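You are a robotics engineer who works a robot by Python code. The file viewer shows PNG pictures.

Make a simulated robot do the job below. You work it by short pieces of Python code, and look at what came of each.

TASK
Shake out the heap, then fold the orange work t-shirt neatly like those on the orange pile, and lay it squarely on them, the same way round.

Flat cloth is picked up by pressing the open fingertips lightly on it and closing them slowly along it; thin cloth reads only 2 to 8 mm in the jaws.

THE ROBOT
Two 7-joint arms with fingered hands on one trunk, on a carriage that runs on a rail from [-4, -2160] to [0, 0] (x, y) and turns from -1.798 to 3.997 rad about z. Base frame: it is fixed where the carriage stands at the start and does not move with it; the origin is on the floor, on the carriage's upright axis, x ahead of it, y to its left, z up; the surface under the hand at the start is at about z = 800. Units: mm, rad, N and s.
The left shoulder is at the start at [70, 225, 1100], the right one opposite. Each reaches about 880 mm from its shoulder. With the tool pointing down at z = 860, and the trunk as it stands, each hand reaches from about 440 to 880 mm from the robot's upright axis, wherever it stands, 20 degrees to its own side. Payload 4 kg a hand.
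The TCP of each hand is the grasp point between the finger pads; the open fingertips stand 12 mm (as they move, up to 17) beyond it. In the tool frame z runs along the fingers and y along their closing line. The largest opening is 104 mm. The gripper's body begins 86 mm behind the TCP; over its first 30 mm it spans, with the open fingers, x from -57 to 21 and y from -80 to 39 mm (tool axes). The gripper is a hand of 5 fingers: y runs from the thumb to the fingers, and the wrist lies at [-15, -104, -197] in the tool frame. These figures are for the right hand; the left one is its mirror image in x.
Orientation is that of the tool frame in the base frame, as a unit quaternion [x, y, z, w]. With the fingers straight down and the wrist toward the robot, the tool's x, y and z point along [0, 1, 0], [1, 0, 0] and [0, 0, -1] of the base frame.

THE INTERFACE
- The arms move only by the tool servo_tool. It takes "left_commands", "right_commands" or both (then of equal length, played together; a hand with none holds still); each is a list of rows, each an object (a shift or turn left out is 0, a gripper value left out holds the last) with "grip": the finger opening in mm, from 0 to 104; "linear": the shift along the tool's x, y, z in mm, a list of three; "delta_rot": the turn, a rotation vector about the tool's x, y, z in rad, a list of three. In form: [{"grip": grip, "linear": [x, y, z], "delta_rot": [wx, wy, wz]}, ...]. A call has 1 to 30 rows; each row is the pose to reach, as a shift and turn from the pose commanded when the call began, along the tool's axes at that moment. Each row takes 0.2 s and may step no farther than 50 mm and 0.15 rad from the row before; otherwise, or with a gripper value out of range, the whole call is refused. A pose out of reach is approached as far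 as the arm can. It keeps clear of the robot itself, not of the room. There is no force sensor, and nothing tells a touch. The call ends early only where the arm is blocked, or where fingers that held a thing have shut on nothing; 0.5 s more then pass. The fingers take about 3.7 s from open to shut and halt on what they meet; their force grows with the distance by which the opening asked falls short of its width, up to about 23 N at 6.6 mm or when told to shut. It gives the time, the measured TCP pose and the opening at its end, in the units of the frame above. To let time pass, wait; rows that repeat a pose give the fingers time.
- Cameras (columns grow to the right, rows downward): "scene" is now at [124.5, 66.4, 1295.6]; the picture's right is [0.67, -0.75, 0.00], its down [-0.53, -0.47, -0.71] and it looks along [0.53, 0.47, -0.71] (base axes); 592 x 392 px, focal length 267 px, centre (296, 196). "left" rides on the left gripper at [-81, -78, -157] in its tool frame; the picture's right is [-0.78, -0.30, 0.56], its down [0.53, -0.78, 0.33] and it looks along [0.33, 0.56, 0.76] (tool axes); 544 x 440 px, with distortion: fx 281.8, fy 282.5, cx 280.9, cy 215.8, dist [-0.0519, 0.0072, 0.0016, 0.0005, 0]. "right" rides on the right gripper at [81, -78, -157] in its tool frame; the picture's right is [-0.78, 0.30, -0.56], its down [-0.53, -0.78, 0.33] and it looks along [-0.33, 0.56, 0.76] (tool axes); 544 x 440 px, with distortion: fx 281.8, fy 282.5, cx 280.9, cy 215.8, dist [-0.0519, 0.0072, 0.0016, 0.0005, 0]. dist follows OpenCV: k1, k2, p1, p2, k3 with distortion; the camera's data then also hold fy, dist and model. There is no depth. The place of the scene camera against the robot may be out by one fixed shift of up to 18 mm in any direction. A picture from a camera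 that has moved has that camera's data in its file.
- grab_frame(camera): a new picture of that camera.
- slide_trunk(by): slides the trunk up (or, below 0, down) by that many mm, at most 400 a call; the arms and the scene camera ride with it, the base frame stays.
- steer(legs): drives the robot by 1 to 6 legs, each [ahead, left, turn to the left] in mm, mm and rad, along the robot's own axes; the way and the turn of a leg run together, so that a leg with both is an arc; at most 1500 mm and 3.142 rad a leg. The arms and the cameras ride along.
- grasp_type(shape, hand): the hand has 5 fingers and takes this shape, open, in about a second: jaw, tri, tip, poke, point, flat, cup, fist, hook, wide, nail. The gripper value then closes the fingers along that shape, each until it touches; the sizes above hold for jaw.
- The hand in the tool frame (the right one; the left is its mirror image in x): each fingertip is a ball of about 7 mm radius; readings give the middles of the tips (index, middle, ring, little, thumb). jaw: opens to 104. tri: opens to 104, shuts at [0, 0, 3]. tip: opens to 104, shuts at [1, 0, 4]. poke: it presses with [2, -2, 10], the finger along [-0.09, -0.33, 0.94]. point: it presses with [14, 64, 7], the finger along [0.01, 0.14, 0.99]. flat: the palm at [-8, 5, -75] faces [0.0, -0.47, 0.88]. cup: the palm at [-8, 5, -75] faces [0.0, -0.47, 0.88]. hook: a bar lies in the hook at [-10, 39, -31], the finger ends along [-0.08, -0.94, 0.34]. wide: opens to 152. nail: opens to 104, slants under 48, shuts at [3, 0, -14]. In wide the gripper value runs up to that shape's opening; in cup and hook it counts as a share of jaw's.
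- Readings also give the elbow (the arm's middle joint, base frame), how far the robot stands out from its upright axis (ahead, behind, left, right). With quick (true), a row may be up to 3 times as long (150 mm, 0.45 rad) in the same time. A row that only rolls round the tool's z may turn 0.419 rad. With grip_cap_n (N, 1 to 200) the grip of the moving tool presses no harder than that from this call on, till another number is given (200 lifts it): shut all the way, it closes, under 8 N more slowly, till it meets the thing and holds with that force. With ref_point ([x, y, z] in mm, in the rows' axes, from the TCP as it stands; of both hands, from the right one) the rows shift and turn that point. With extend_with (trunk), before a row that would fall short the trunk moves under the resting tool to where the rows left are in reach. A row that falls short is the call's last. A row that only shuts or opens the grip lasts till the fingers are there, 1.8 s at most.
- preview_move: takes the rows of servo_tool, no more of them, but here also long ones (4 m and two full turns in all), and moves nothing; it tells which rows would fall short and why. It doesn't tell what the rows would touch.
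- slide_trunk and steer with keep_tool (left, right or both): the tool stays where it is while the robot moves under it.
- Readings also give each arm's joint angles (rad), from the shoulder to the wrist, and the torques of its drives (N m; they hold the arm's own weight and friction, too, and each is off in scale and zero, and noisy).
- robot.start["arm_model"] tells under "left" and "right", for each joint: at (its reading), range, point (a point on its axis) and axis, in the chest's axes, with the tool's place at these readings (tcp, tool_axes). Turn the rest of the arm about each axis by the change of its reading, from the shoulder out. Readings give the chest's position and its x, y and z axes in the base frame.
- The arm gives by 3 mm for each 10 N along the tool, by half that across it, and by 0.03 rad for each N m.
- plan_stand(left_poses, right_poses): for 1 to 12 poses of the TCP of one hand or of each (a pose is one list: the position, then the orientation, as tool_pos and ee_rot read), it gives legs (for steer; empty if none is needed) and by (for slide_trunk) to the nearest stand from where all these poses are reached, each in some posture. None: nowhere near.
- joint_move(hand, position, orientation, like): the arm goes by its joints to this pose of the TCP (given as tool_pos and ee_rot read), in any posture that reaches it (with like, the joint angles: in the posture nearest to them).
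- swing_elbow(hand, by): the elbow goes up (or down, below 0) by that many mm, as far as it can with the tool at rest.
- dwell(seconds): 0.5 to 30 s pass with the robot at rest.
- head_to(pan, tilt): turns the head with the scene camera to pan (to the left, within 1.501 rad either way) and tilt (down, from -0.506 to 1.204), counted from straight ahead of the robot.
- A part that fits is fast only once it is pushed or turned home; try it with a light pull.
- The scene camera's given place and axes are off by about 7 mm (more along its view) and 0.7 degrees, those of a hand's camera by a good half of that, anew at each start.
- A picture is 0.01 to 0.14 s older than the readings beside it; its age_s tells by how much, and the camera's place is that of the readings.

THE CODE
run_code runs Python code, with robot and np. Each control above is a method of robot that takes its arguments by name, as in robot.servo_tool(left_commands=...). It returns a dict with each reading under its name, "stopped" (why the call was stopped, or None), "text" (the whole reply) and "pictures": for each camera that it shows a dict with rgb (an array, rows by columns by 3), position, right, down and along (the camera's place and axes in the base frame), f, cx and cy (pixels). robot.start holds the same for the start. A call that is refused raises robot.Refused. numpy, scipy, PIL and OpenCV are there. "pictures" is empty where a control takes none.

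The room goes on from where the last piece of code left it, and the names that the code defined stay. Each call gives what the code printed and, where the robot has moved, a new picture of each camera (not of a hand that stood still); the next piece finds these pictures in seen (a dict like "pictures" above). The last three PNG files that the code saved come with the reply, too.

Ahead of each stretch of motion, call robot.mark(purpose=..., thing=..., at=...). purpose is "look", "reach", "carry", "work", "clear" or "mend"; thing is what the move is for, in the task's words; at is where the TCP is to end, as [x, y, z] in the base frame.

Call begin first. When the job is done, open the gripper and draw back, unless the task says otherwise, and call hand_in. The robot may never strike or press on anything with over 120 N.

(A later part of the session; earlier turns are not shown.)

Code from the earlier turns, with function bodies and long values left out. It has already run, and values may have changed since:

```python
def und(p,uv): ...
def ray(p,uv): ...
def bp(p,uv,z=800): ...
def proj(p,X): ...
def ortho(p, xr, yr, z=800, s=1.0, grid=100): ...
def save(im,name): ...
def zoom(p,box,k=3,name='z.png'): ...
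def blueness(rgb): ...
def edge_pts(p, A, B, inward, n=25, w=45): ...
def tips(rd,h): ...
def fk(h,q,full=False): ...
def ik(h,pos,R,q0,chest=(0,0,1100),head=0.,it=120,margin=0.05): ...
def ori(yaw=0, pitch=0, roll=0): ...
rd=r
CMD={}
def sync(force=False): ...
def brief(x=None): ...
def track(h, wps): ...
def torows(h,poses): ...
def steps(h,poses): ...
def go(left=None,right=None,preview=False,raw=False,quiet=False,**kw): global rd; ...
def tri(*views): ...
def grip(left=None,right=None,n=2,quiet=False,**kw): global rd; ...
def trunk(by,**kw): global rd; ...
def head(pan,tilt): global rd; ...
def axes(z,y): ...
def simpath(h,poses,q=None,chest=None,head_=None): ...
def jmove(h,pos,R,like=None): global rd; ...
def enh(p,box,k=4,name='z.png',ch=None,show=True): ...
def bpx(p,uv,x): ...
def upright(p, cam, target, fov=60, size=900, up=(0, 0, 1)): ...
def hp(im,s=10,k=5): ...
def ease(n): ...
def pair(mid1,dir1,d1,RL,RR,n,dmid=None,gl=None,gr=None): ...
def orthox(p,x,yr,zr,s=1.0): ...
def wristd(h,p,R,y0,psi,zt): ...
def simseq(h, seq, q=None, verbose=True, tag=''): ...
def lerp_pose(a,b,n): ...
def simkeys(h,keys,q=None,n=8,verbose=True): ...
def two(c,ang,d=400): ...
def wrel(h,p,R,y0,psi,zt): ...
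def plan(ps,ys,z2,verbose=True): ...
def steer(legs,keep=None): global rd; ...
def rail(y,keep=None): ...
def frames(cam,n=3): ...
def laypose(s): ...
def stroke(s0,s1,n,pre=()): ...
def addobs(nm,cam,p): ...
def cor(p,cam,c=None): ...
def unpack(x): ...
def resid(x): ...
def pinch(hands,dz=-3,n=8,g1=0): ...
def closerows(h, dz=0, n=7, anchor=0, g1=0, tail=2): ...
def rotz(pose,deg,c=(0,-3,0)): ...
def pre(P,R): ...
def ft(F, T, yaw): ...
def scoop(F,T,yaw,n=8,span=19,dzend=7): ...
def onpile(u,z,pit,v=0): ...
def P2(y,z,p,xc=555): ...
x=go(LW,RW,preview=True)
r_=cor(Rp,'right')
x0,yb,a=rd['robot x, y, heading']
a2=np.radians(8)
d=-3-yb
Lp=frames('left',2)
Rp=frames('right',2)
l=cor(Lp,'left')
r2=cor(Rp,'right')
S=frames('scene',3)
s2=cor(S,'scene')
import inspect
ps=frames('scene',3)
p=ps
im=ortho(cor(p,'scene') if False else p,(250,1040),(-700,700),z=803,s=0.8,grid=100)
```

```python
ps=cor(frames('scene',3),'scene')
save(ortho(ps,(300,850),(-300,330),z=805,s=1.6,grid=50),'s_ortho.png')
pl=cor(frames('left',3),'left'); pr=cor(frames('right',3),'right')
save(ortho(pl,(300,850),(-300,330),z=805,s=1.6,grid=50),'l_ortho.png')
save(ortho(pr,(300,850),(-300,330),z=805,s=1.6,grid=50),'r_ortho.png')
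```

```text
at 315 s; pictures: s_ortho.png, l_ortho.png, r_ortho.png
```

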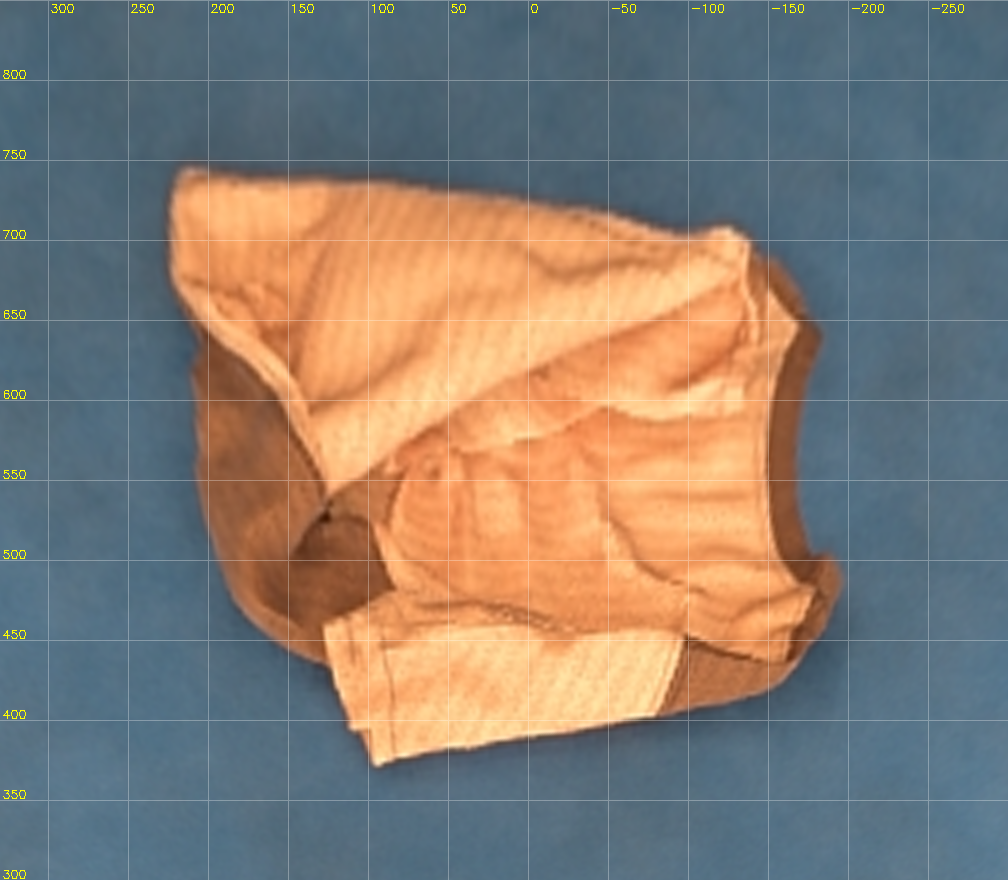

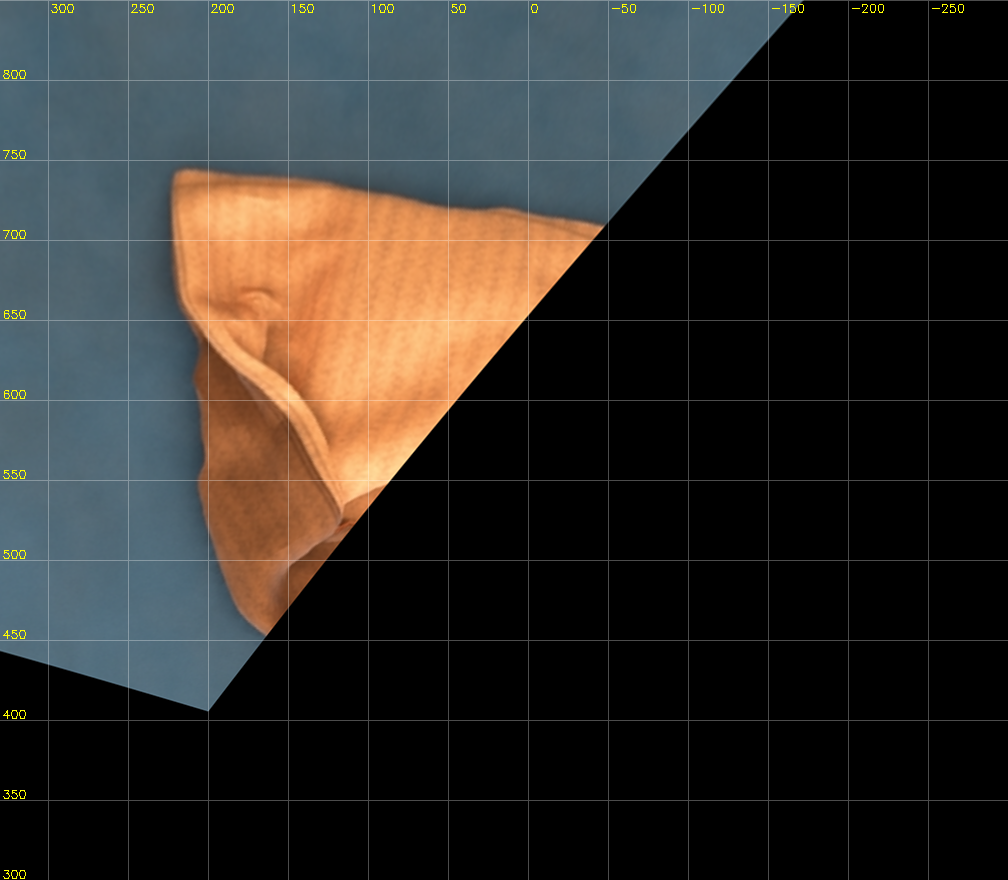

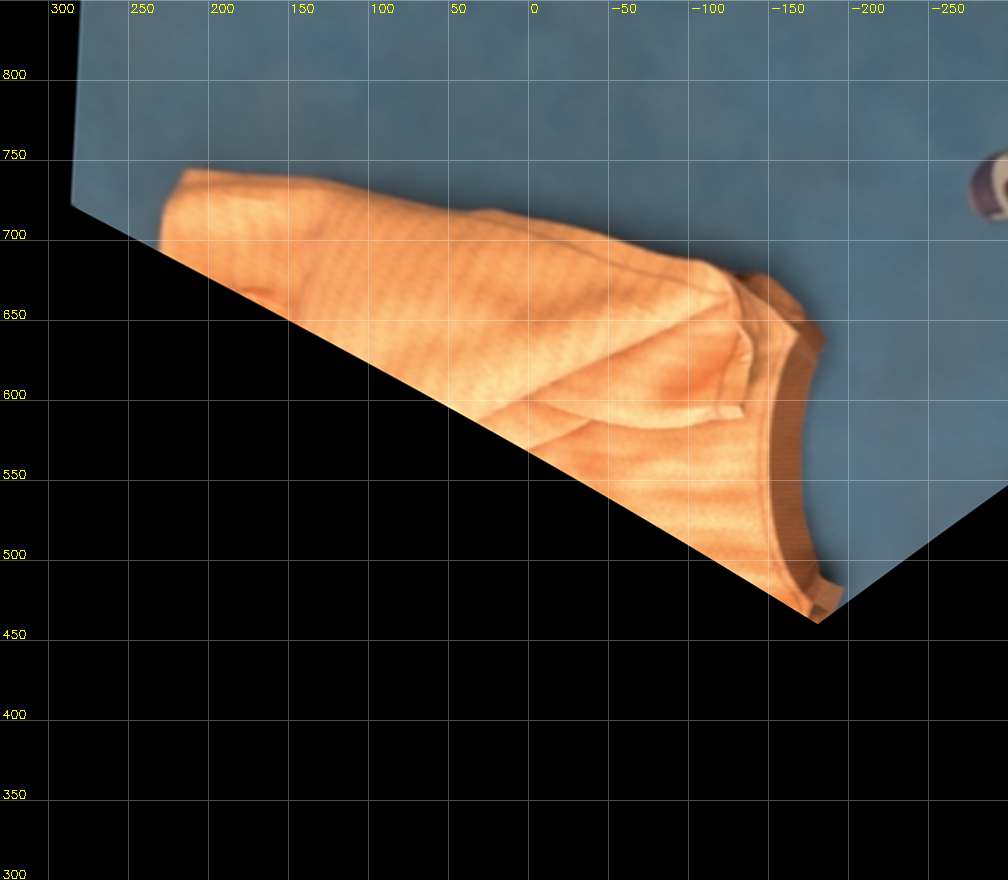

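```python
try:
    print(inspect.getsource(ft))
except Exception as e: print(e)
print(ft(np.array([752,190]),np.array([702,199]),-10))
print(tips(rd,'left'), tips(rd,'right'))
x=go(left=[(8,np.array([725,195,870.]),ori(-10),42),(11,np.array([725,195,810.]),None,None)],right=[(8,np.array([600,-118,880.]),ori(-10),42),(11,np.array([600,-118,820.]),None,None)],preview=True)
print(x['text'])
```

```text
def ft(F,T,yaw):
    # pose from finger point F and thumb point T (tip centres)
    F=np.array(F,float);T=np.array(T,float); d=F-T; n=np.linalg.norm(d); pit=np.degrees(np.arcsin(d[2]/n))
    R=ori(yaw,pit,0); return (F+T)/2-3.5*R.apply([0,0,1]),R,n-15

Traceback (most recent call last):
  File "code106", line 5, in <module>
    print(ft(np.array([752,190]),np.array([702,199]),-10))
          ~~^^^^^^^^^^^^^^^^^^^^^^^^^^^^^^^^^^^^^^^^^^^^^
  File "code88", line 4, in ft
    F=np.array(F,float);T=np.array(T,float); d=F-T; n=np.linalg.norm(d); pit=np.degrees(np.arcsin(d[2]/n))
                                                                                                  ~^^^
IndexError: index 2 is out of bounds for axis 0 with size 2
at 315 s; pictures: none, as the robot has not moved
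```

```python
x=go(left=[(8,np.array([725,195,870.]),ori(-10),42),(11,np.array([725,195,810.]),None,None)],right=[(8,np.array([600,-118,880.]),ori(-10),42),(11,np.array([600,-118,820.]),None,None)],preview=True)
print(x['text'])
```

```text
left max step [37.924  0.021]
right max step [28.241  0.091]
every row is in reach
left fingertips at the last pose, as now bent (base frame): [[755.0, 183.0, 806.0], [759.0, 200.0, 806.0], [761.0, 216.0, 809.0], [767.0, 231.0, 822.0], [693.0, 200.0, 807.0]]
right fingertips at the last pose, as now bent (base frame): [[633.0, -119.0, 816.0], [630.0, -135.0, 816.0], [628.0, -152.0, 820.0], [626.0, -167.0, 832.0], [568.0, -113.0, 817.0]]
every row is in reach
left fingertips at the last pose, as now bent (base frame): [[755.0, 183.0, 806.0], [759.0, 200.0, 806.0], [761.0, 216.0, 809.0], [767.0, 231.0, 822.0], [693.0, 200.0, 807.0]]
right fingertips at the last pose, as now bent (base frame): [[633.0, -119.0, 816.0], [630.0, -135.0, 816.0], [628.0, -152.0, 820.0], [626.0, -167.0, 832.0], [568.0, -113.0, 817.0]]
at 315 s; pictures: scene
```

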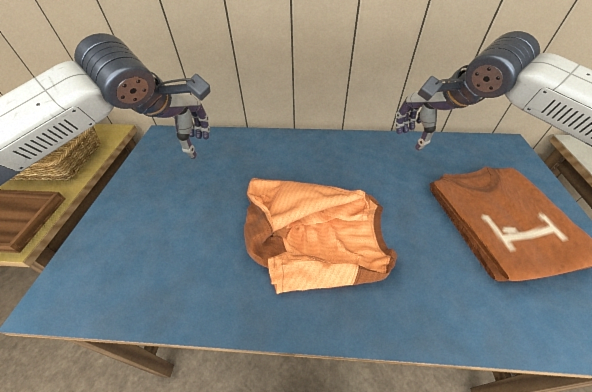

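```python
robot.mark(purpose='mend',thing='hem corners, to open the t-shirt out again',at=[727,196,810])
go(left=[(9,np.array([727,196,862.]),ori(-10),42)],right=[(9,np.array([603,-110,868.]),ori(-10),44)])
pl=cor(frames('left',3),'left'); pr=cor(frames('right',3),'right')
save(ortho(pl,(620,820),(100,300),z=808,s=4,grid=20),'l_ortho.png')
save(ortho(pr,(520,720),(-220,-20),z=815,s=4,grid=20),'r_ortho.png')
```

```text
t 318.1 stopped None base [-0.5, 0.1, 0.137] chest [0.2, -0.2, 1220.7] head [-0.08, 0.848]
left [726.3, 196.1, 862.0] z [ 0.  0. -1.] y [ 0.98 -0.17  0.  ] open 42.1 q [1.197, 0.3, -1.333, 0.923, 0.979, -0.841, 0.394] elb [335.0, 355.0, 1104.0] err [-0.7  0.1  0. ] 0.0
right [603.1, -111.0, 868.3] z [ 0.  0. -1.] y [ 0.99 -0.17  0.  ] open 43.5 q [1.089, 0.745, -1.417, 1.81, 0.541, -1.372, 1.457] elb [362.0, -396.0, 1101.0] err [ 0.1 -1.   0.3] 0.003
at 318 s; pictures: scene, right, left, l_ortho.png, r_ortho.png
```

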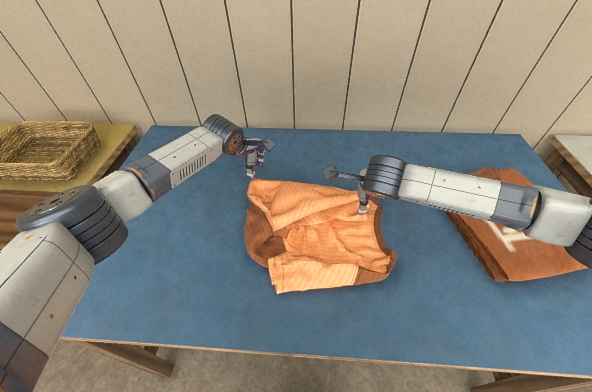

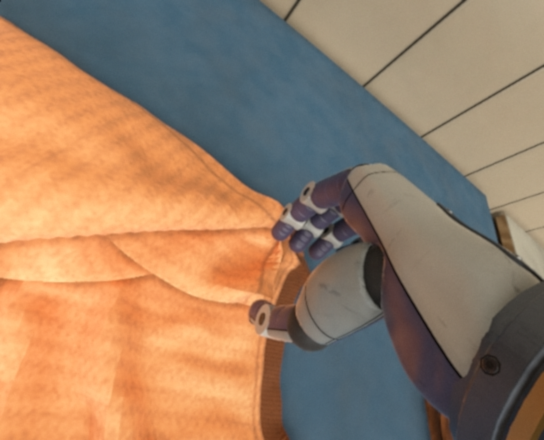

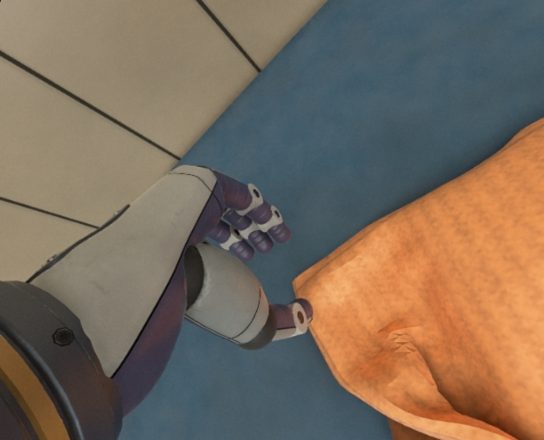

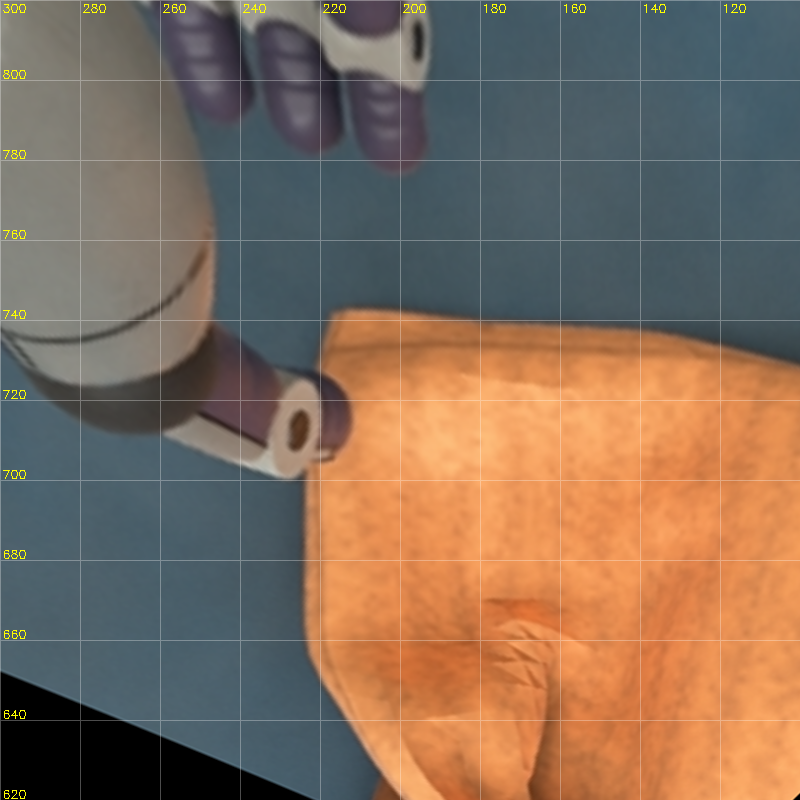

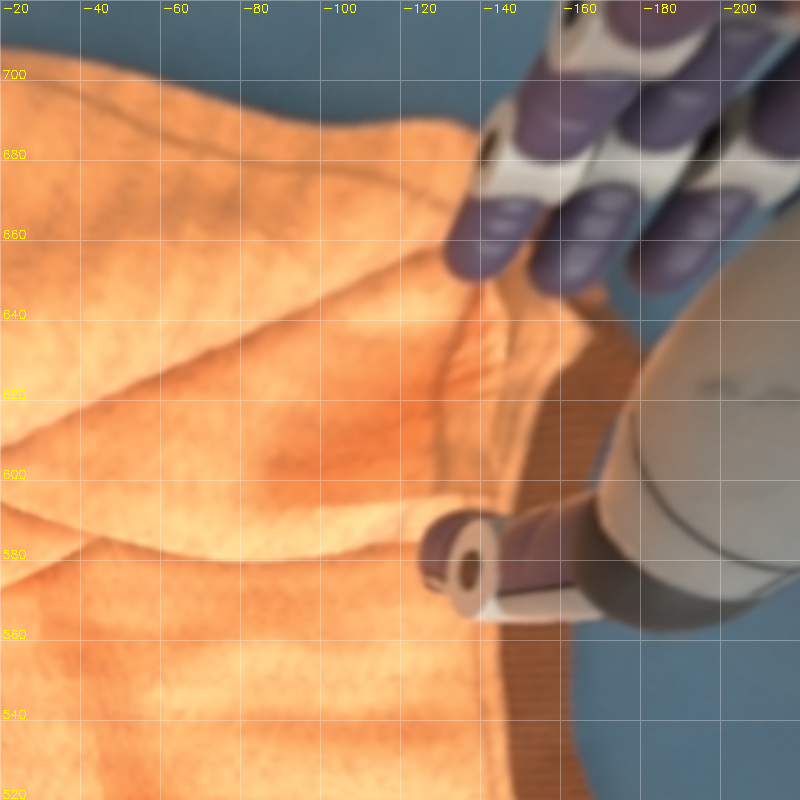

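```python
go(left=[(3,np.array([730,196,813.]),None,None)],right=[(3,np.array([598,-115,821.]),None,None)],quiet=True)
go(left=closerows('left',dz=-3.5,n=7,anchor=-1),right=closerows('right',dz=-1,n=7,anchor=0),raw=True)
print(rd['left_fingertips'],rd['right_fingertips'])
```

```text
t 322.8 stopped None base [-0.5, 0.1, 0.137] chest [-0.7, -0.6, 1220.1] head [-0.08, 0.848]
left [711.7, 198.0, 813.2] z [ 0. -0. -1.] y [ 0.98 -0.17  0.  ] open 0.0 q [1.115, 0.304, -1.337, 0.915, 0.923, -0.764, 0.415] elb [324.0, 355.0, 1079.0] err [ 0.4 -1.3  3.7] 0.002
right [598.1, -115.8, 820.1] z [ 0.  0. -1.] y [ 0.99 -0.17  0.  ] open 0.0 q [1.026, 0.735, -1.468, 1.751, 0.464, -1.286, 1.504] elb [355.0, -394.0, 1084.0] err [ 0.1 -0.8  0.1] 0.005
[[-7.0, 2.8, 3.7], [10.3, 3.5, 5.2], [27.4, -0.4, -0.2], [42.8, 1.5, -12.0], [2.1, -9.4, 4.3]] [[6.7, 2.2, 4.1], [-11.4, 0.6, 3.7], [-28.4, 0.6, 0.6], [-42.6, 2.1, -12.1], [-0.3, -9.0, 4.3]]
at 323 s; pictures: scene, right, left
```

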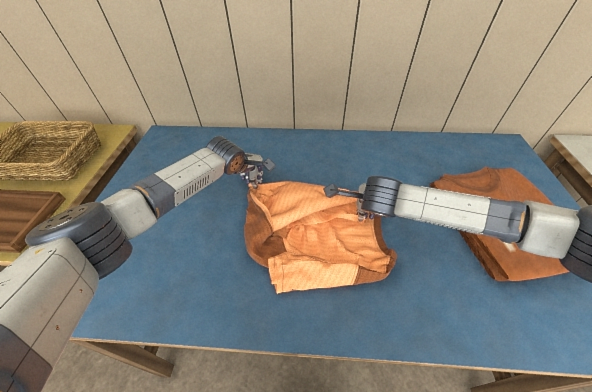

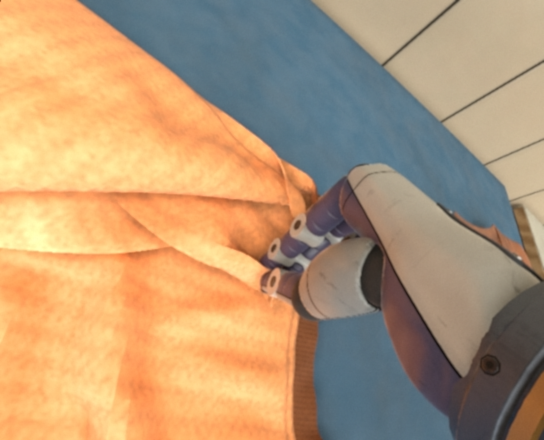

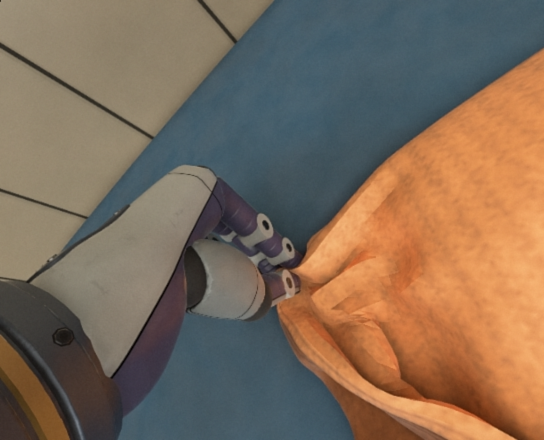

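```python
robot.mark(purpose='mend',thing='hem corners, lifted to untwist the t-shirt',at=[690,215,880])
go(left=[(4,np.array([695,212,875.]),ori(-5),None)],right=[(4,np.array([603,-100,885.]),ori(-3),None)])
print(rd['left_fingertips'],rd['right_fingertips'])
```

```text
t 324.8 stopped None base [-0.5, 0.1, 0.137] chest [0.4, -0.3, 1220.8] head [-0.08, 0.848]
left [695.3, 212.3, 873.8] z [-0.  0. -1.] y [ 1.   -0.09 -0.  ] open 0.0 q [1.18, 0.426, -1.335, 1.164, 0.862, -0.939, 0.62] elb [316.0, 393.0, 1104.0] err [ 0.3  0.3 -1.2] 0.003
right [603.1, -100.6, 884.7] z [ 0.  0. -1.] y [ 1.   -0.05  0.  ] open 0.0 q [1.121, 0.761, -1.414, 1.834, 0.585, -1.321, 1.351] elb [363.0, -400.0, 1110.0] err [ 0.1 -0.6 -0.3] 0.004
[[-7.0, 2.8, 3.7], [10.3, 3.5, 5.2], [27.4, -0.4, -0.2], [42.8, 1.5, -12.0], [0.5, -8.7, 3.5]] [[6.7, 2.2, 4.1], [-10.0, 0.2, 4.4], [-28.4, 0.6, 0.6], [-42.6, 2.1, -12.1], [-0.1, -8.4, 4.2]]
at 325 s; pictures: scene, right, left
```

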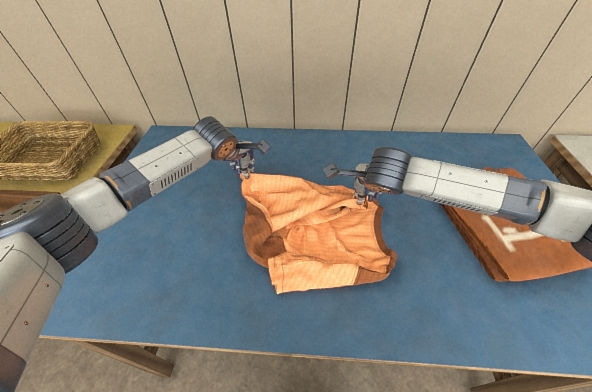

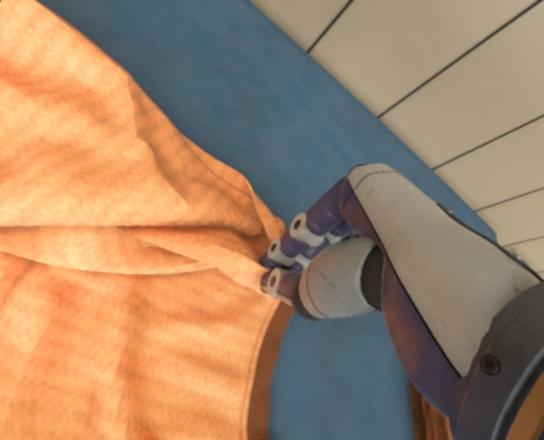

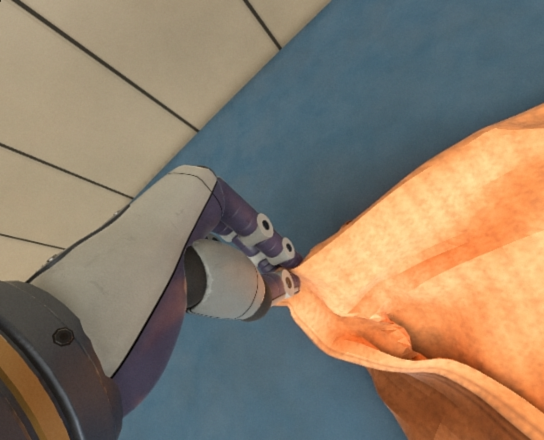

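```python
A1=np.array([690,70,985.]);B1=np.array([520,350,945.])
A2=np.array([745,400,832.]);B2=np.array([330,440,832.])
for zt in (1220,1180):
  for hd in (42,48,54):
    print('---',zt,hd)
    kl=[(CMD['left'][0],CMD['left'][1],(0,7.9,1220)),(B1,ori(35),(0,7.9,1220)),(B1,ori(35),(0,hd,zt)),(B2,ori(80),(0,hd,zt))]
    kr=[(CMD['right'][0],CMD['right'][1],(0,7.9,1220)),(A1,ori(40),(0,7.9,1220)),(A1,ori(40),(0,hd,zt)),(A2,ori(70,0,-18),(0,hd,zt))]
    simkeys('left',kl); simkeys('right',kr)
```

```text
--- 1220 42
1 left worst 0.0 margins [1.79 0.91 1.23 0.55 2.07 0.48 1.57] q [ 1.11  0.95 -1.24  1.96  0.67 -1.52  1.43] elb [ 193.  523. 1132.]
2 left worst 0.0 margins [1.71 0.49 1.19 0.62 2.2  0.48 1.61] q [ 1.26  0.09 -1.37  1.37  0.65 -1.38  1.14] elb [ 137.  439. 1119.]
3 left worst 0.0 margins [1.74 0.54 1.16 0.78 2.26 0.24 1.14] q [ 0.97  0.44 -1.4   1.74  0.41 -1.77  1.86] elb [  11.  484. 1043.]
1 right worst 0.0 margins [1.59 0.76 1.16 0.72 1.72 0.72 1.75] q [ 1.38  0.35 -1.37  1.25  1.15 -1.03  0.36] elb [ 432. -268. 1163.]
2 right worst 0.1 margins [1.6  0.88 1.21 0.68 1.73 0.95 2.37] q [ 1.24  1.34 -1.3   1.83  1.12 -0.99  0.63] elb [ 490. -302. 1194.]
3 right worst 6.7 margins [1.71 0.43 1.14 0.09 1.56 1.03 2.39] q [ 1.26  0.03 -1.32  0.12  1.3  -0.57 -0.51] elb [ 439.  103. 1119.]
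--- 1220 48
1 left worst 0.0 margins [1.79 0.91 1.23 0.55 2.07 0.48 1.57] q [ 1.11  0.95 -1.24  1.96  0.67 -1.52  1.43] elb [ 193.  523. 1132.]
2 left worst 0.1 margins [1.7  0.34 1.17 0.63 2.2  0.48 1.62] q [ 1.27 -0.06 -1.39  1.24  0.66 -1.33  1.08] elb [ 127.  416. 1123.]
3 left worst 0.0 margins [1.73 0.4  1.13 0.87 2.25 0.28 1.19] q [ 1.    0.31 -1.43  1.64  0.4  -1.73  1.81] elb [   3.  466. 1043.]
1 right worst 0.0 margins [1.59 0.76 1.16 0.72 1.72 0.72 1.75] q [ 1.38  0.35 -1.37  1.25  1.15 -1.03  0.36] elb [ 432. -268. 1163.]
2 right worst 0.1 margins [1.6  0.9  1.21 0.61 1.72 0.95 2.35] q [ 1.21  1.53 -1.31  1.9   1.15 -0.93  0.65] elb [ 489. -300. 1213.]
3 right worst 0.3 margins [1.75 0.76 1.14 0.54 1.74 1.07 2.36] q [ 1.22  0.36 -1.42  0.57  1.13 -0.63 -0.13] elb [ 495.   60. 1111.]
--- 1220 54
1 left worst 0.0 margins [1.79 0.91 1.23 0.55 2.07 0.48 1.57] q [ 1.11  0.95 -1.24  1.96  0.67 -1.52  1.43] elb [ 193.  523. 1132.]
2 left worst 0.1 margins [1.69 0.19 1.16 0.64 2.19 0.48 1.62] q [ 1.28 -0.21 -1.4   1.1   0.67 -1.27  1.01] elb [ 118.  390. 1128.]
3 left worst 0.0 margins [1.72 0.25 1.1  0.97 2.24 0.32 1.24] q [ 1.02  0.18 -1.47  1.54  0.4  -1.69  1.76] elb [  -4.  448. 1045.]
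1 right worst 0.0 margins [1.59 0.76 1.16 0.72 1.72 0.72 1.75] q [ 1.38  0.35 -1.37  1.25  1.15 -1.03  0.36] elb [ 432. -268. 1163.]
2 right worst 0.1 margins [1.6  0.86 1.21 0.56 1.69 0.95 2.34] q [ 1.18  1.71 -1.34  1.95  1.18 -0.86  0.67] elb [ 484. -294. 1235.]
3 right worst 0.5 margins [1.78 0.99 1.13 0.63 1.77 1.14 2.33] q [ 1.19  0.59 -1.43  0.8   1.04 -0.65  0.04] elb [ 524.   44. 1114.]
--- 1180 42
1 left worst 0.0 margins [1.79 0.91 1.23 0.55 2.07 0.48 1.57] q [ 1.11  0.95 -1.24  1.96  0.67 -1.52  1.43] elb [ 193.  523. 1132.]
2 left worst 0.0 margins [1.65 0.49 1.23 0.61 2.16 0.47 1.61] q [ 1.32  0.09 -1.34  1.39  0.7  -1.44  1.12] elb [ 141.  443. 1099.]
3 left worst 0.0 margins [1.68 0.54 1.18 0.71 2.2  0.17 1.15] q [ 1.03  0.45 -1.38  1.8   0.47 -1.84  1.85] elb [  16.  493. 1022.]
1 right worst 0.0 margins [1.59 0.76 1.16 0.72 1.72 0.72 1.75] q [ 1.38  0.35 -1.37  1.25  1.15 -1.03  0.36] elb [ 432. -268. 1163.]
2 right worst 0.1 margins [1.59 0.88 1.21 0.67 1.68 0.91 2.41] q [ 1.32  1.35 -1.27  1.84  1.19 -1.08  0.6 ] elb [ 490. -301. 1162.]
3 right worst 0.5 margins [1.66 0.56 1.15 0.35 1.67 0.94 2.43] q [ 1.29  0.16 -1.37  0.38  1.2  -0.67 -0.3 ] elb [ 468.   74. 1091.]
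--- 1180 48
1 left worst 0.0 margins [1.79 0.91 1.23 0.55 2.07 0.48 1.57] q [ 1.11  0.95 -1.24  1.96  0.67 -1.52  1.43] elb [ 193.  523. 1132.]
2 left worst 0.1 margins [1.64 0.34 1.21 0.62 2.15 0.47 1.62] q [ 1.33 -0.06 -1.35  1.26  0.71 -1.39  1.06] elb [ 130.  420. 1103.]
3 left worst 0.0 margins [1.67 0.4  1.15 0.81 2.2  0.2  1.2 ] q [ 1.06  0.32 -1.41  1.71  0.46 -1.8   1.8 ] elb [   7.  476. 1022.]
1 right worst 0.0 margins [1.59 0.76 1.16 0.72 1.72 0.72 1.75] q [ 1.38  0.35 -1.37  1.25  1.15 -1.03  0.36] elb [ 432. -268. 1163.]
2 right worst 0.1 margins [1.59 0.9  1.21 0.61 1.65 0.92 2.4 ] q [ 1.29  1.53 -1.27  1.91  1.22 -1.04  0.61] elb [ 488. -301. 1177.]
3 right worst 0.7 margins [1.69 0.83 1.16 0.67 1.72 0.98 2.4 ] q [ 1.27  0.43 -1.41  0.71  1.08 -0.71 -0.06] elb [ 509.   45. 1088.]
--- 1180 54
1 left worst 0.0 margins [1.79 0.91 1.23 0.55 2.07 0.48 1.57] q [ 1.11  0.95 -1.24  1.96  0.67 -1.52  1.43] elb [ 193.  523. 1132.]
2 left worst 0.1 margins [1.63 0.19 1.2  0.64 2.14 0.47 1.63] q [ 1.34 -0.21 -1.37  1.13  0.72 -1.33  1.  ] elb [ 121.  395. 1108.]
3 left worst 0.0 margins [1.66 0.25 1.12 0.91 2.19 0.25 1.25] q [ 1.09  0.19 -1.44  1.61  0.46 -1.76  1.75] elb [  -1.  458. 1025.]
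1 right worst 0.0 margins [1.59 0.76 1.16 0.72 1.72 0.72 1.75] q [ 1.38  0.35 -1.37  1.25  1.15 -1.03  0.36] elb [ 432. -268. 1163.]
2 right worst 0.1 margins [1.59 0.85 1.21 0.56 1.61 0.92 2.39] q [ 1.26  1.72 -1.29  1.96  1.25 -0.97  0.6 ] elb [ 481. -298. 1195.]
3 right worst 0.3 margins [1.73 0.97 1.16 0.61 1.7  1.04 2.39] q [ 1.24  0.64 -1.41  0.9   1.03 -0.73  0.06] elb [ 533.   33. 1090.]
at 325 s; pictures: none, as the robot has not moved
```

```python
A1=np.array([700,130,985.]);B1=np.array([470,380,925.])
A2=np.array([765,450,832.]);B2=np.array([345,450,832.])
for zt,hd in ((1220,56),(1220,60)):
    print('---',zt,hd)
    kl=[(CMD['left'][0],CMD['left'][1],(0,7.9,1220)),(B1,ori(45),(0,7.9,1220)),(B1,ori(45),(0,hd,zt)),(B2,ori(82,8),(0,hd,zt))]
    kr=[(CMD['right'][0],CMD['right'][1],(0,7.9,1220)),(A1,ori(45),(0,7.9,1220)),(A1,ori(45),(0,hd,zt)),(A2,ori(72,15,-18),(0,hd,zt))]
    simkeys('left',kl); simkeys('right',kr)
L=[(6,np.array([590,300,925.]),ori(20),None),(13,B1,ori(45),None)]
R=[(6,np.array([655,0,965.]),ori(20),None),(13,A1,ori(45),None)]
x=go(left=L,right=R,preview=True)
tl,tr_=track('left',L),track('right',R); print([round(np.linalg.norm(a[0]-b[0])) for a,b in zip(tl,tr_)])
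```

```text
--- 1220 56
1 left worst 0.1 margins [1.8  0.92 1.23 0.44 2.09 0.42 1.39] q [ 1.03  1.07 -1.24  2.08  0.63 -1.59  1.61] elb [ 155.  540. 1132.]
2 left worst 0.1 margins [1.74 0.28 1.14 0.52 2.25 0.4  1.45] q [ 1.22 -0.12 -1.42  1.26  0.59 -1.37  1.19] elb [  80.  412. 1109.]
3 left worst 0.0 margins [1.77 0.31 1.04 1.07 2.32 0.3  1.21] q [ 1.02  0.07 -1.52  1.44  0.27 -1.7   1.8 ] elb [  11.  428. 1044.]
1 right worst 0.1 margins [1.57 0.57 1.15 0.73 1.66 0.72 1.75] q [ 1.4   0.17 -1.35  1.01  1.21 -1.    0.2 ] elb [ 436. -204. 1166.]
2 right worst 0.2 margins [1.58 0.75 1.21 0.66 1.66 0.97 2.4 ] q [ 1.19  1.6  -1.31  1.86  1.2  -0.89  0.6 ] elb [ 514. -248. 1221.]
3 right worst 0.5 margins [1.79 0.97 1.06 0.64 1.77 1.16 2.38] q [ 1.17  0.57 -1.5   0.67  1.06 -0.28  0.1 ] elb [ 517.   66. 1105.]
--- 1220 60
1 left worst 0.1 margins [1.8  0.92 1.23 0.44 2.09 0.42 1.39] q [ 1.03  1.07 -1.24  2.08  0.63 -1.59  1.61] elb [ 155.  540. 1132.]
2 left worst 0.1 margins [1.74 0.19 1.13 0.53 2.26 0.4  1.45] q [ 1.23 -0.22 -1.43  1.17  0.6  -1.34  1.14] elb [  75.  395. 1112.]
3 left worst 0.0 margins [1.76 0.22 1.02 1.14 2.32 0.34 1.23] q [ 1.03 -0.01 -1.54  1.37  0.27 -1.66  1.77] elb [   7.  414. 1046.]
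1 right worst 0.1 margins [1.57 0.57 1.15 0.73 1.66 0.72 1.75] q [ 1.4   0.17 -1.35  1.01  1.21 -1.    0.2 ] elb [ 436. -204. 1166.]
2 right worst 0.3 margins [1.58 0.77 1.21 0.63 1.64 0.97 2.4 ] q [ 1.17  1.72 -1.33  1.89  1.22 -0.83  0.6 ] elb [ 510. -244. 1236.]
3 right worst 0.3 margins [1.81 0.96 1.06 0.68 1.75 1.21 2.35] q [ 1.15  0.71 -1.5   0.8   0.91 -0.29  0.29] elb [ 532.   59. 1109.]
left max step [29.107  0.087]
right max step [27.665  0.079]
every row is in reach
left fingertips at the last pose, as now bent (base frame): [[477.0, 377.0, 921.0], [466.0, 389.0, 920.0], [450.0, 399.0, 925.0], [441.0, 411.0, 937.0], [464.0, 375.0, 922.0]]
right fingertips at the last pose, as now bent (base frame): [[697.0, 135.0, 981.0], [707.0, 122.0, 981.0], [720.0, 109.0, 984.0], [732.0, 100.0, 997.0], [694.0, 123.0, 981.0]]
[321, 315, 310, 307, 308, 310, 310, 313, 318, 324, 332, 339, 345]
at 325 s; pictures: scene
```

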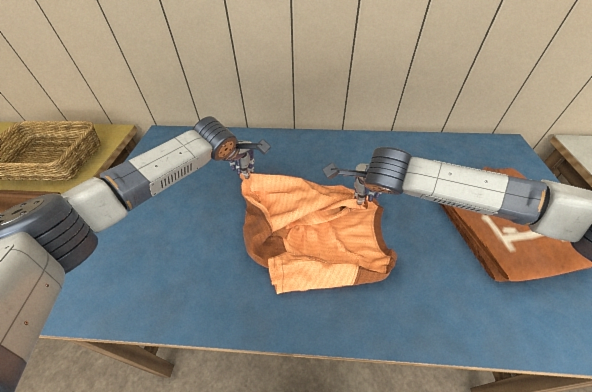

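```python
robot.mark(purpose='mend',thing='hem of the t-shirt, drawn out straight again',at=[345,450,832])
go(left=L,right=R)
print([k for k in rd.keys()]); print(rd['text'][-900:])
```

```text
t 328.3 stopped None base [-0.5, 0.1, 0.137] chest [0.2, -0.2, 1219.6] head [-0.08, 0.848]
left [470.0, 379.9, 924.0] z [-0.  0. -1.] y [0.71 0.7  0.  ] open 0.0 q [1.026, 1.07, -1.243, 2.077, 0.628, -1.588, 1.611] elb [156.0, 540.0, 1132.0] err [ 0.  -0.1 -1. ] 0.005
right [699.3, 128.9, 985.1] z [ 0. -0. -1.] y [0.71 0.71 0.  ] open 0.0 q [1.388, 0.164, -1.333, 1.016, 1.187, -1.014, 0.201] elb [436.0, -205.0, 1163.0] err [-0.7 -1.1  0.1] 0.002
['stopped', 'text', 'time_s', 'left_tool_pos', 'left_ee_rot', 'left_opening', 'left_shape', 'left_fingertips', 'left_joint angles', 'left_joint torques', 'left_elbow', 'right_tool_pos', 'right_ee_rot', 'right_opening', 'right_shape', 'right_fingertips', 'right_joint angles', 'right_joint torques', 'right_elbow', "left joints allow a turn about the tool's z of", "right joints allow a turn about the tool's z of", 'trunk travel left (down, up)', 'robot x, y, heading', 'stands out', 'chest position', 'chest axes', 'head pan, tilt', 'pictures']
nt torques: [12.65, 3.63, 5.48, 2.51, -1.05, -0.05, -0.01]
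left_elbow: [156.0, 540.0, 1132.0]
right_tool_pos: [699.3, 128.9, 985.1]
right_ee_rot: [0.383, 0.924, 0.0, 0.001]
right_opening: 0.0
right_shape: jaw
right_fingertips: [[6.7, 2.2, 4.1], [-11.2, 0.2, 4.3], [-28.4, 0.6, 0.6], [-42.6, 2.1, -12.1], [-1.9, -8.1, 3.2]]
right_joint angles: [1.388, 0.164, -1.333, 1.016, 1.187, -1.014, 0.201]
right_joint torques: [27.04, -1.21, 9.68, 2.24, -0.19, 0.94, -0.23]
right_elbow: [436.0, -205.0, 1163.0]
left joints allow a turn about the tool's z of: [4.189, -1.571]
right joints allow a turn about the tool's z of: [1.571, -0.698]
trunk travel left (down, up): [-715.0, 225.0]
robot x, y, heading: [-0.5, 0.1, 0.137]
stands out: [770.0, 450.0, 590.0, 2380.0]
chest position: [0.2, -0.2, 1219.6]
chest axes: [[0.9909, 0.1348, 0.0], [-0.1348, 0.9909, 0.0], [0.0, 0.0, 1.0]]
head pan, tilt: [-0.08, 0.848]
at 328 s; pictures: scene, right, left
```

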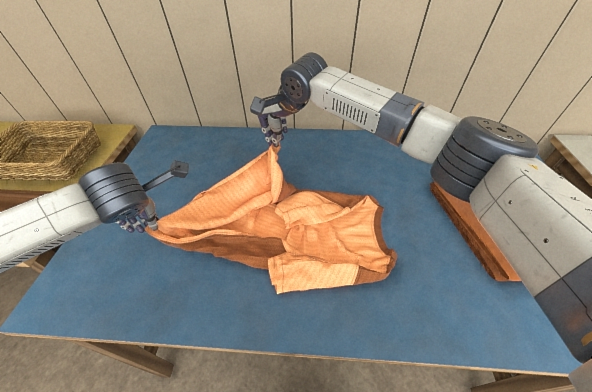

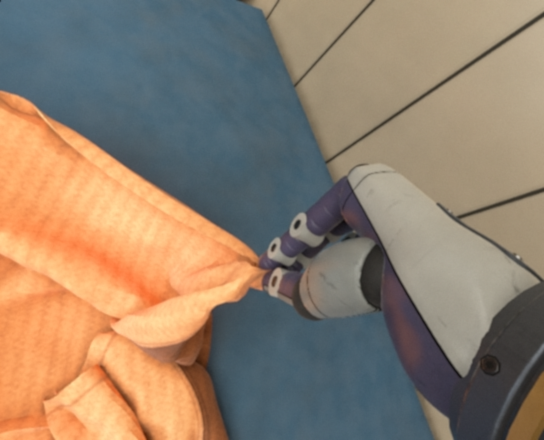

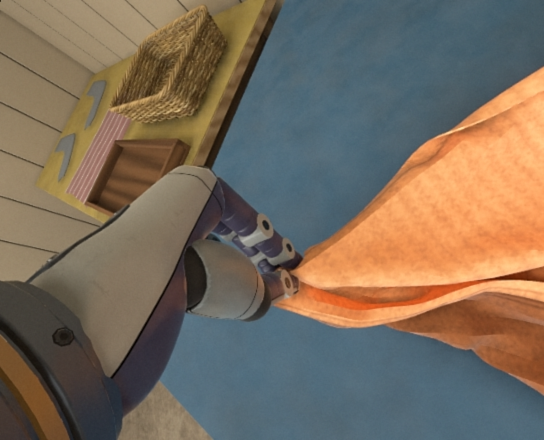

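```python
steer([[0,0,np.radians(56)-0.137]],keep='both')
head(-0.75,0.9)
L=[(5,np.array([400,415,890.]),ori(62,4),None),(11,np.array([348,440,850.]),ori(80,8),None)]
R=[(5,np.array([735,285,950.]),ori(58,7,-9),None),(11,np.array([760,435,856.]),ori(72,15,-18),None)]
x=go(left=L,right=R,preview=True)
tl,tr_=track('left',L),track('right',R); print([round(np.linalg.norm(a[0]-b[0])) for a,b in zip(tl,tr_)])
```

```text
t 339.0 stopped None base [-0.5, -0.0, 0.969] chest [0.4, -1.1, 1219.8] head [-0.08, 0.848]
left [472.0, 377.4, 924.5] z [-0. -0. -1.] y [ 0.71  0.7  -0.  ] open 0.0 q [1.223, -0.122, -1.421, 1.251, 0.593, -1.374, 1.182] elb [82.0, 410.0, 1109.0] err [0. 0. 0.] 0.0
right [701.1, 126.0, 984.7] z [ 0. -0. -1.] y [0.71 0.7  0.  ] open 0.0 q [1.154, 1.595, -1.276, 1.857, 1.194, -0.887, 0.599] elb [514.0, -251.0, 1221.0] err [0. 0. 0.] 0.0
left max step [20.857  0.073]
right max step [39.471  0.07 ]
every row is in reach
left fingertips at the last pose, as now bent (base frame): [[355.0, 443.0, 846.0], [338.0, 447.0, 846.0], [320.0, 445.0, 850.0], [305.0, 448.0, 862.0], [344.0, 433.0, 846.0]]
right fingertips at the last pose, as now bent (base frame): [[756.0, 440.0, 851.0], [771.0, 433.0, 855.0], [785.0, 425.0, 864.0], [794.0, 420.0, 880.0], [760.0, 428.0, 852.0]]
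[344, 344, 348, 356, 364, 370, 377, 386, 396, 405, 412]
at 341 s; pictures: scene
```

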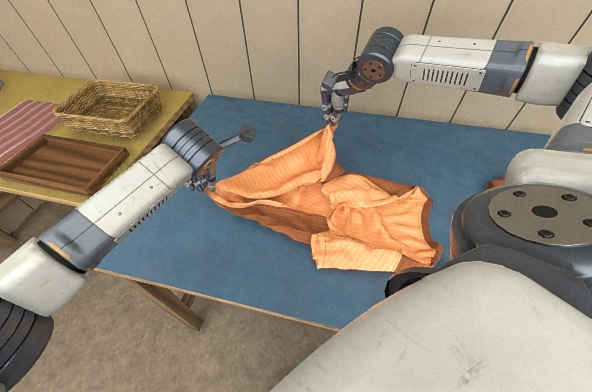

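```python
go(left=L,right=R)
ps=cor(frames('scene',3),'scene')
save(ortho(ps,(230,950),(-300,600),z=805,s=1.2,grid=50),'s_ortho.png')
```

```text
t 346.8 stopped None base [-0.5, -0.0, 0.969] chest [0.4, -1.1, 1220.2] head [-0.75, 0.901]
left [347.8, 440.5, 850.0] z [ 0.03  0.14 -0.99] y [0.17 0.98 0.14] open 0.0 q [1.086, 0.087, -1.562, 1.499, 0.332, -1.714, 1.817] elb [15.0, 438.0, 1061.0] err [-0.2  0.5  0. ] 0.003
right [759.5, 435.0, 856.1] z [ 0.37  0.14 -0.92] y [0.3  0.92 0.26] open 0.0 q [1.131, 0.663, -1.356, 0.862, 0.881, -0.396, 0.183] elb [530.0, 32.0, 1105.0] err [-0.5  0.   0.1] 0.004
at 347 s; pictures: scene, right, left, s_ortho.png
```

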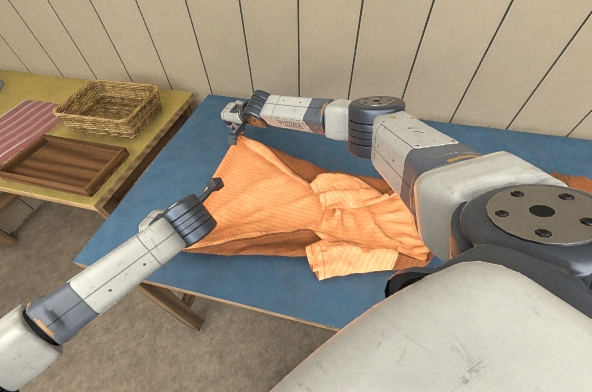

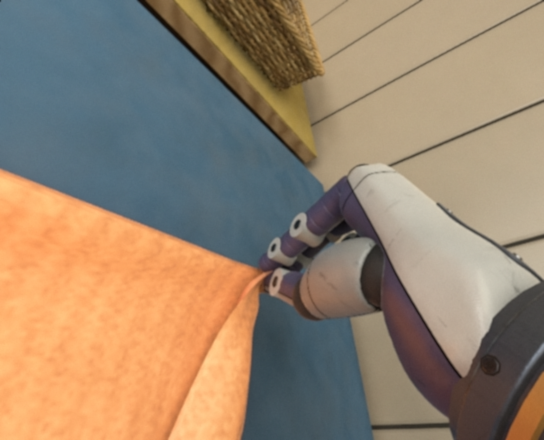

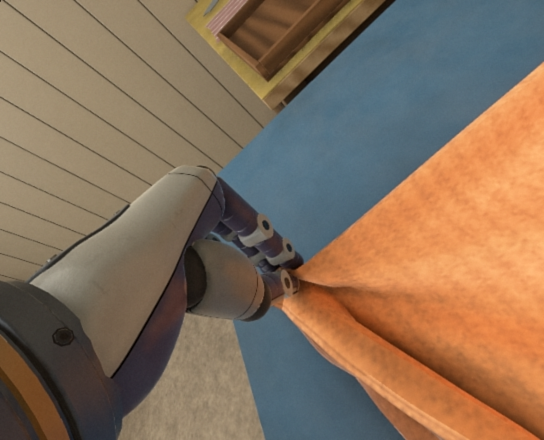

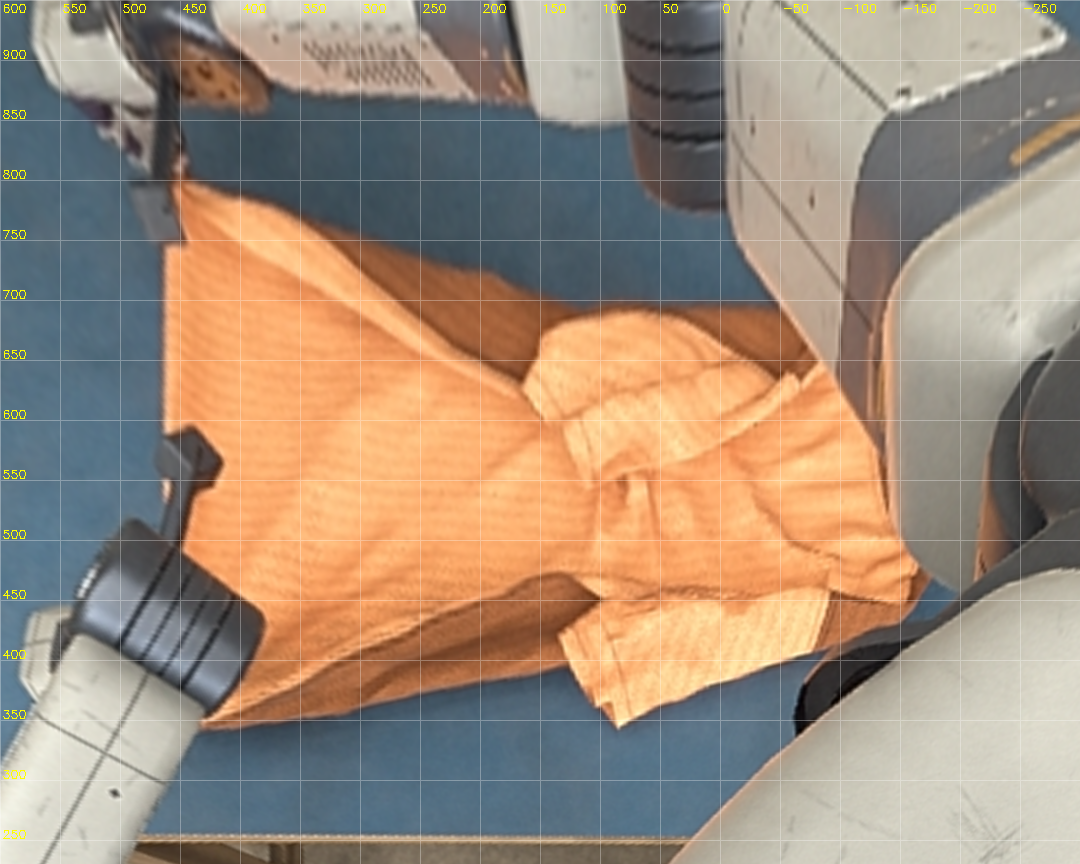

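```python
go(left=[(3,np.array([347,450,824.]),None,None)],right=[(3,np.array([761,446,827.]),None,None)],quiet=True)
robot.mark(purpose='clear',thing='hem of the t-shirt',at=[347,455,900])
grip(left=34,right=34,n=1,quiet=True)
go(left=[(2,np.array([345,456,850.]),None,40),(5,np.array([360,440,930.]),ori(70,4),44)],right=[(2,np.array([762,452,852.]),None,40),(5,np.array([745,420,935.]),ori(65,8,-8),44)])
ps=cor(frames('scene',3),'scene')
save(ortho(ps,(230,950),(-300,600),z=805,s=1.2,grid=50),'s_ortho.png')
```

```text
t 352.3 stopped None base [-0.5, 0.1, 0.969] chest [0.3, -0.9, 1219.8] head [-0.75, 0.901]
left [359.9, 440.2, 929.9] z [ 0.02  0.07 -1.  ] y [0.34 0.94 0.07] open 43.5 q [1.215, 0.134, -1.459, 1.607, 0.501, -1.705, 1.614] elb [12.0, 462.0, 1103.0] err [-0.1  0.2 -0.1] 0.003
right [744.4, 420.9, 935.5] z [ 0.19  0.06 -0.98] y [0.42 0.9  0.14] open 42.3 q [1.288, 0.75, -1.358, 1.004, 1.131, -0.712, 0.166] elb [548.0, 17.1, 1151.0] err [-0.6  0.9  0.5] 0.004
at 352 s; pictures: scene, right, left, s_ortho.png
```

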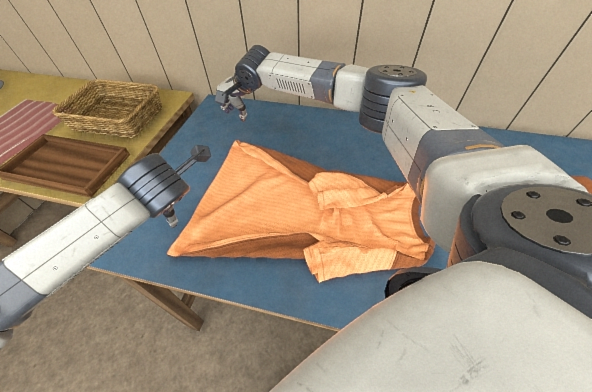

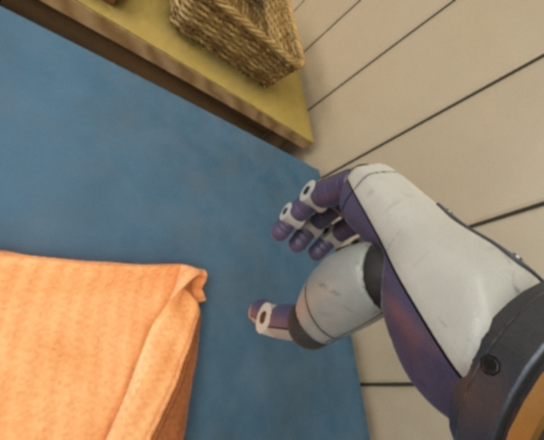

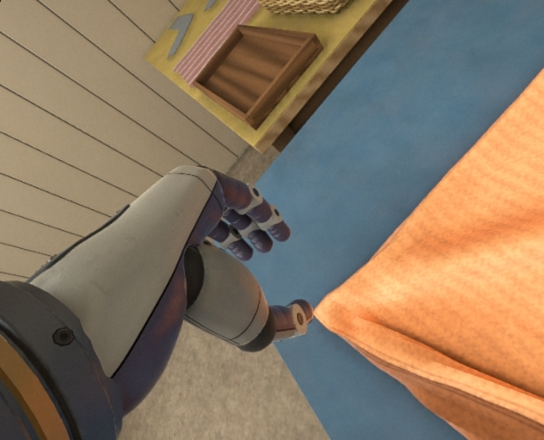

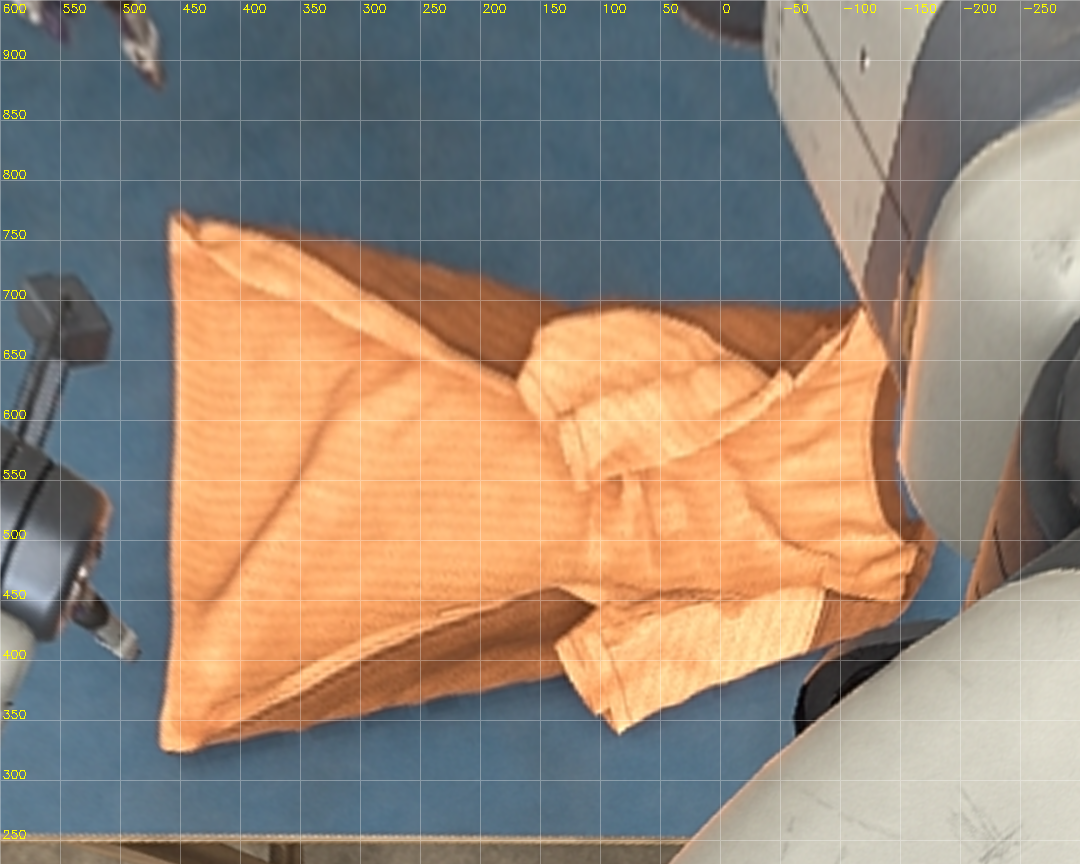

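```python
robot.mark(purpose='mend',thing='sleeves of the t-shirt, to lay them straight',at=[555,100,880])
steer([[0,0,np.radians(14)-0.969]])
head(-0.08,0.9)
ps=cor(frames('scene',3),'scene')
save(ortho(ps,(300,750),(-220,260),z=810,s=2.2,grid=50),'s_ortho.png')
pl=cor(frames('left',3),'left')
save(ortho(pl,(300,750),(-220,260),z=810,s=2.2,grid=50),'l_ortho.png')
```

```text
t 354.5 stopped None base [-2.0, -1.2, 0.25] chest [0.4, -1.7, 1219.8] head [-0.75, 0.901]
left [562.0, 89.9, 930.1] z [ 0.06  0.04 -1.  ] y [0.88 0.48 0.07] open 43.5 q [1.215, 0.133, -1.459, 1.607, 0.501, -1.707, 1.613] elb [316.0, 337.0, 1103.0] err [0. 0. 0.] 0.0
right [836.8, -179.7, 935.1] z [ 0.18 -0.07 -0.98] y [0.91 0.39 0.14] open 42.3 q [1.286, 0.75, -1.356, 1.004, 1.133, -0.71, 0.166] elb [422.0, -351.0, 1150.0] err [0. 0. 0.] 0.0
at 356 s; pictures: scene, right, left, s_ortho.png, l_ortho.png
```

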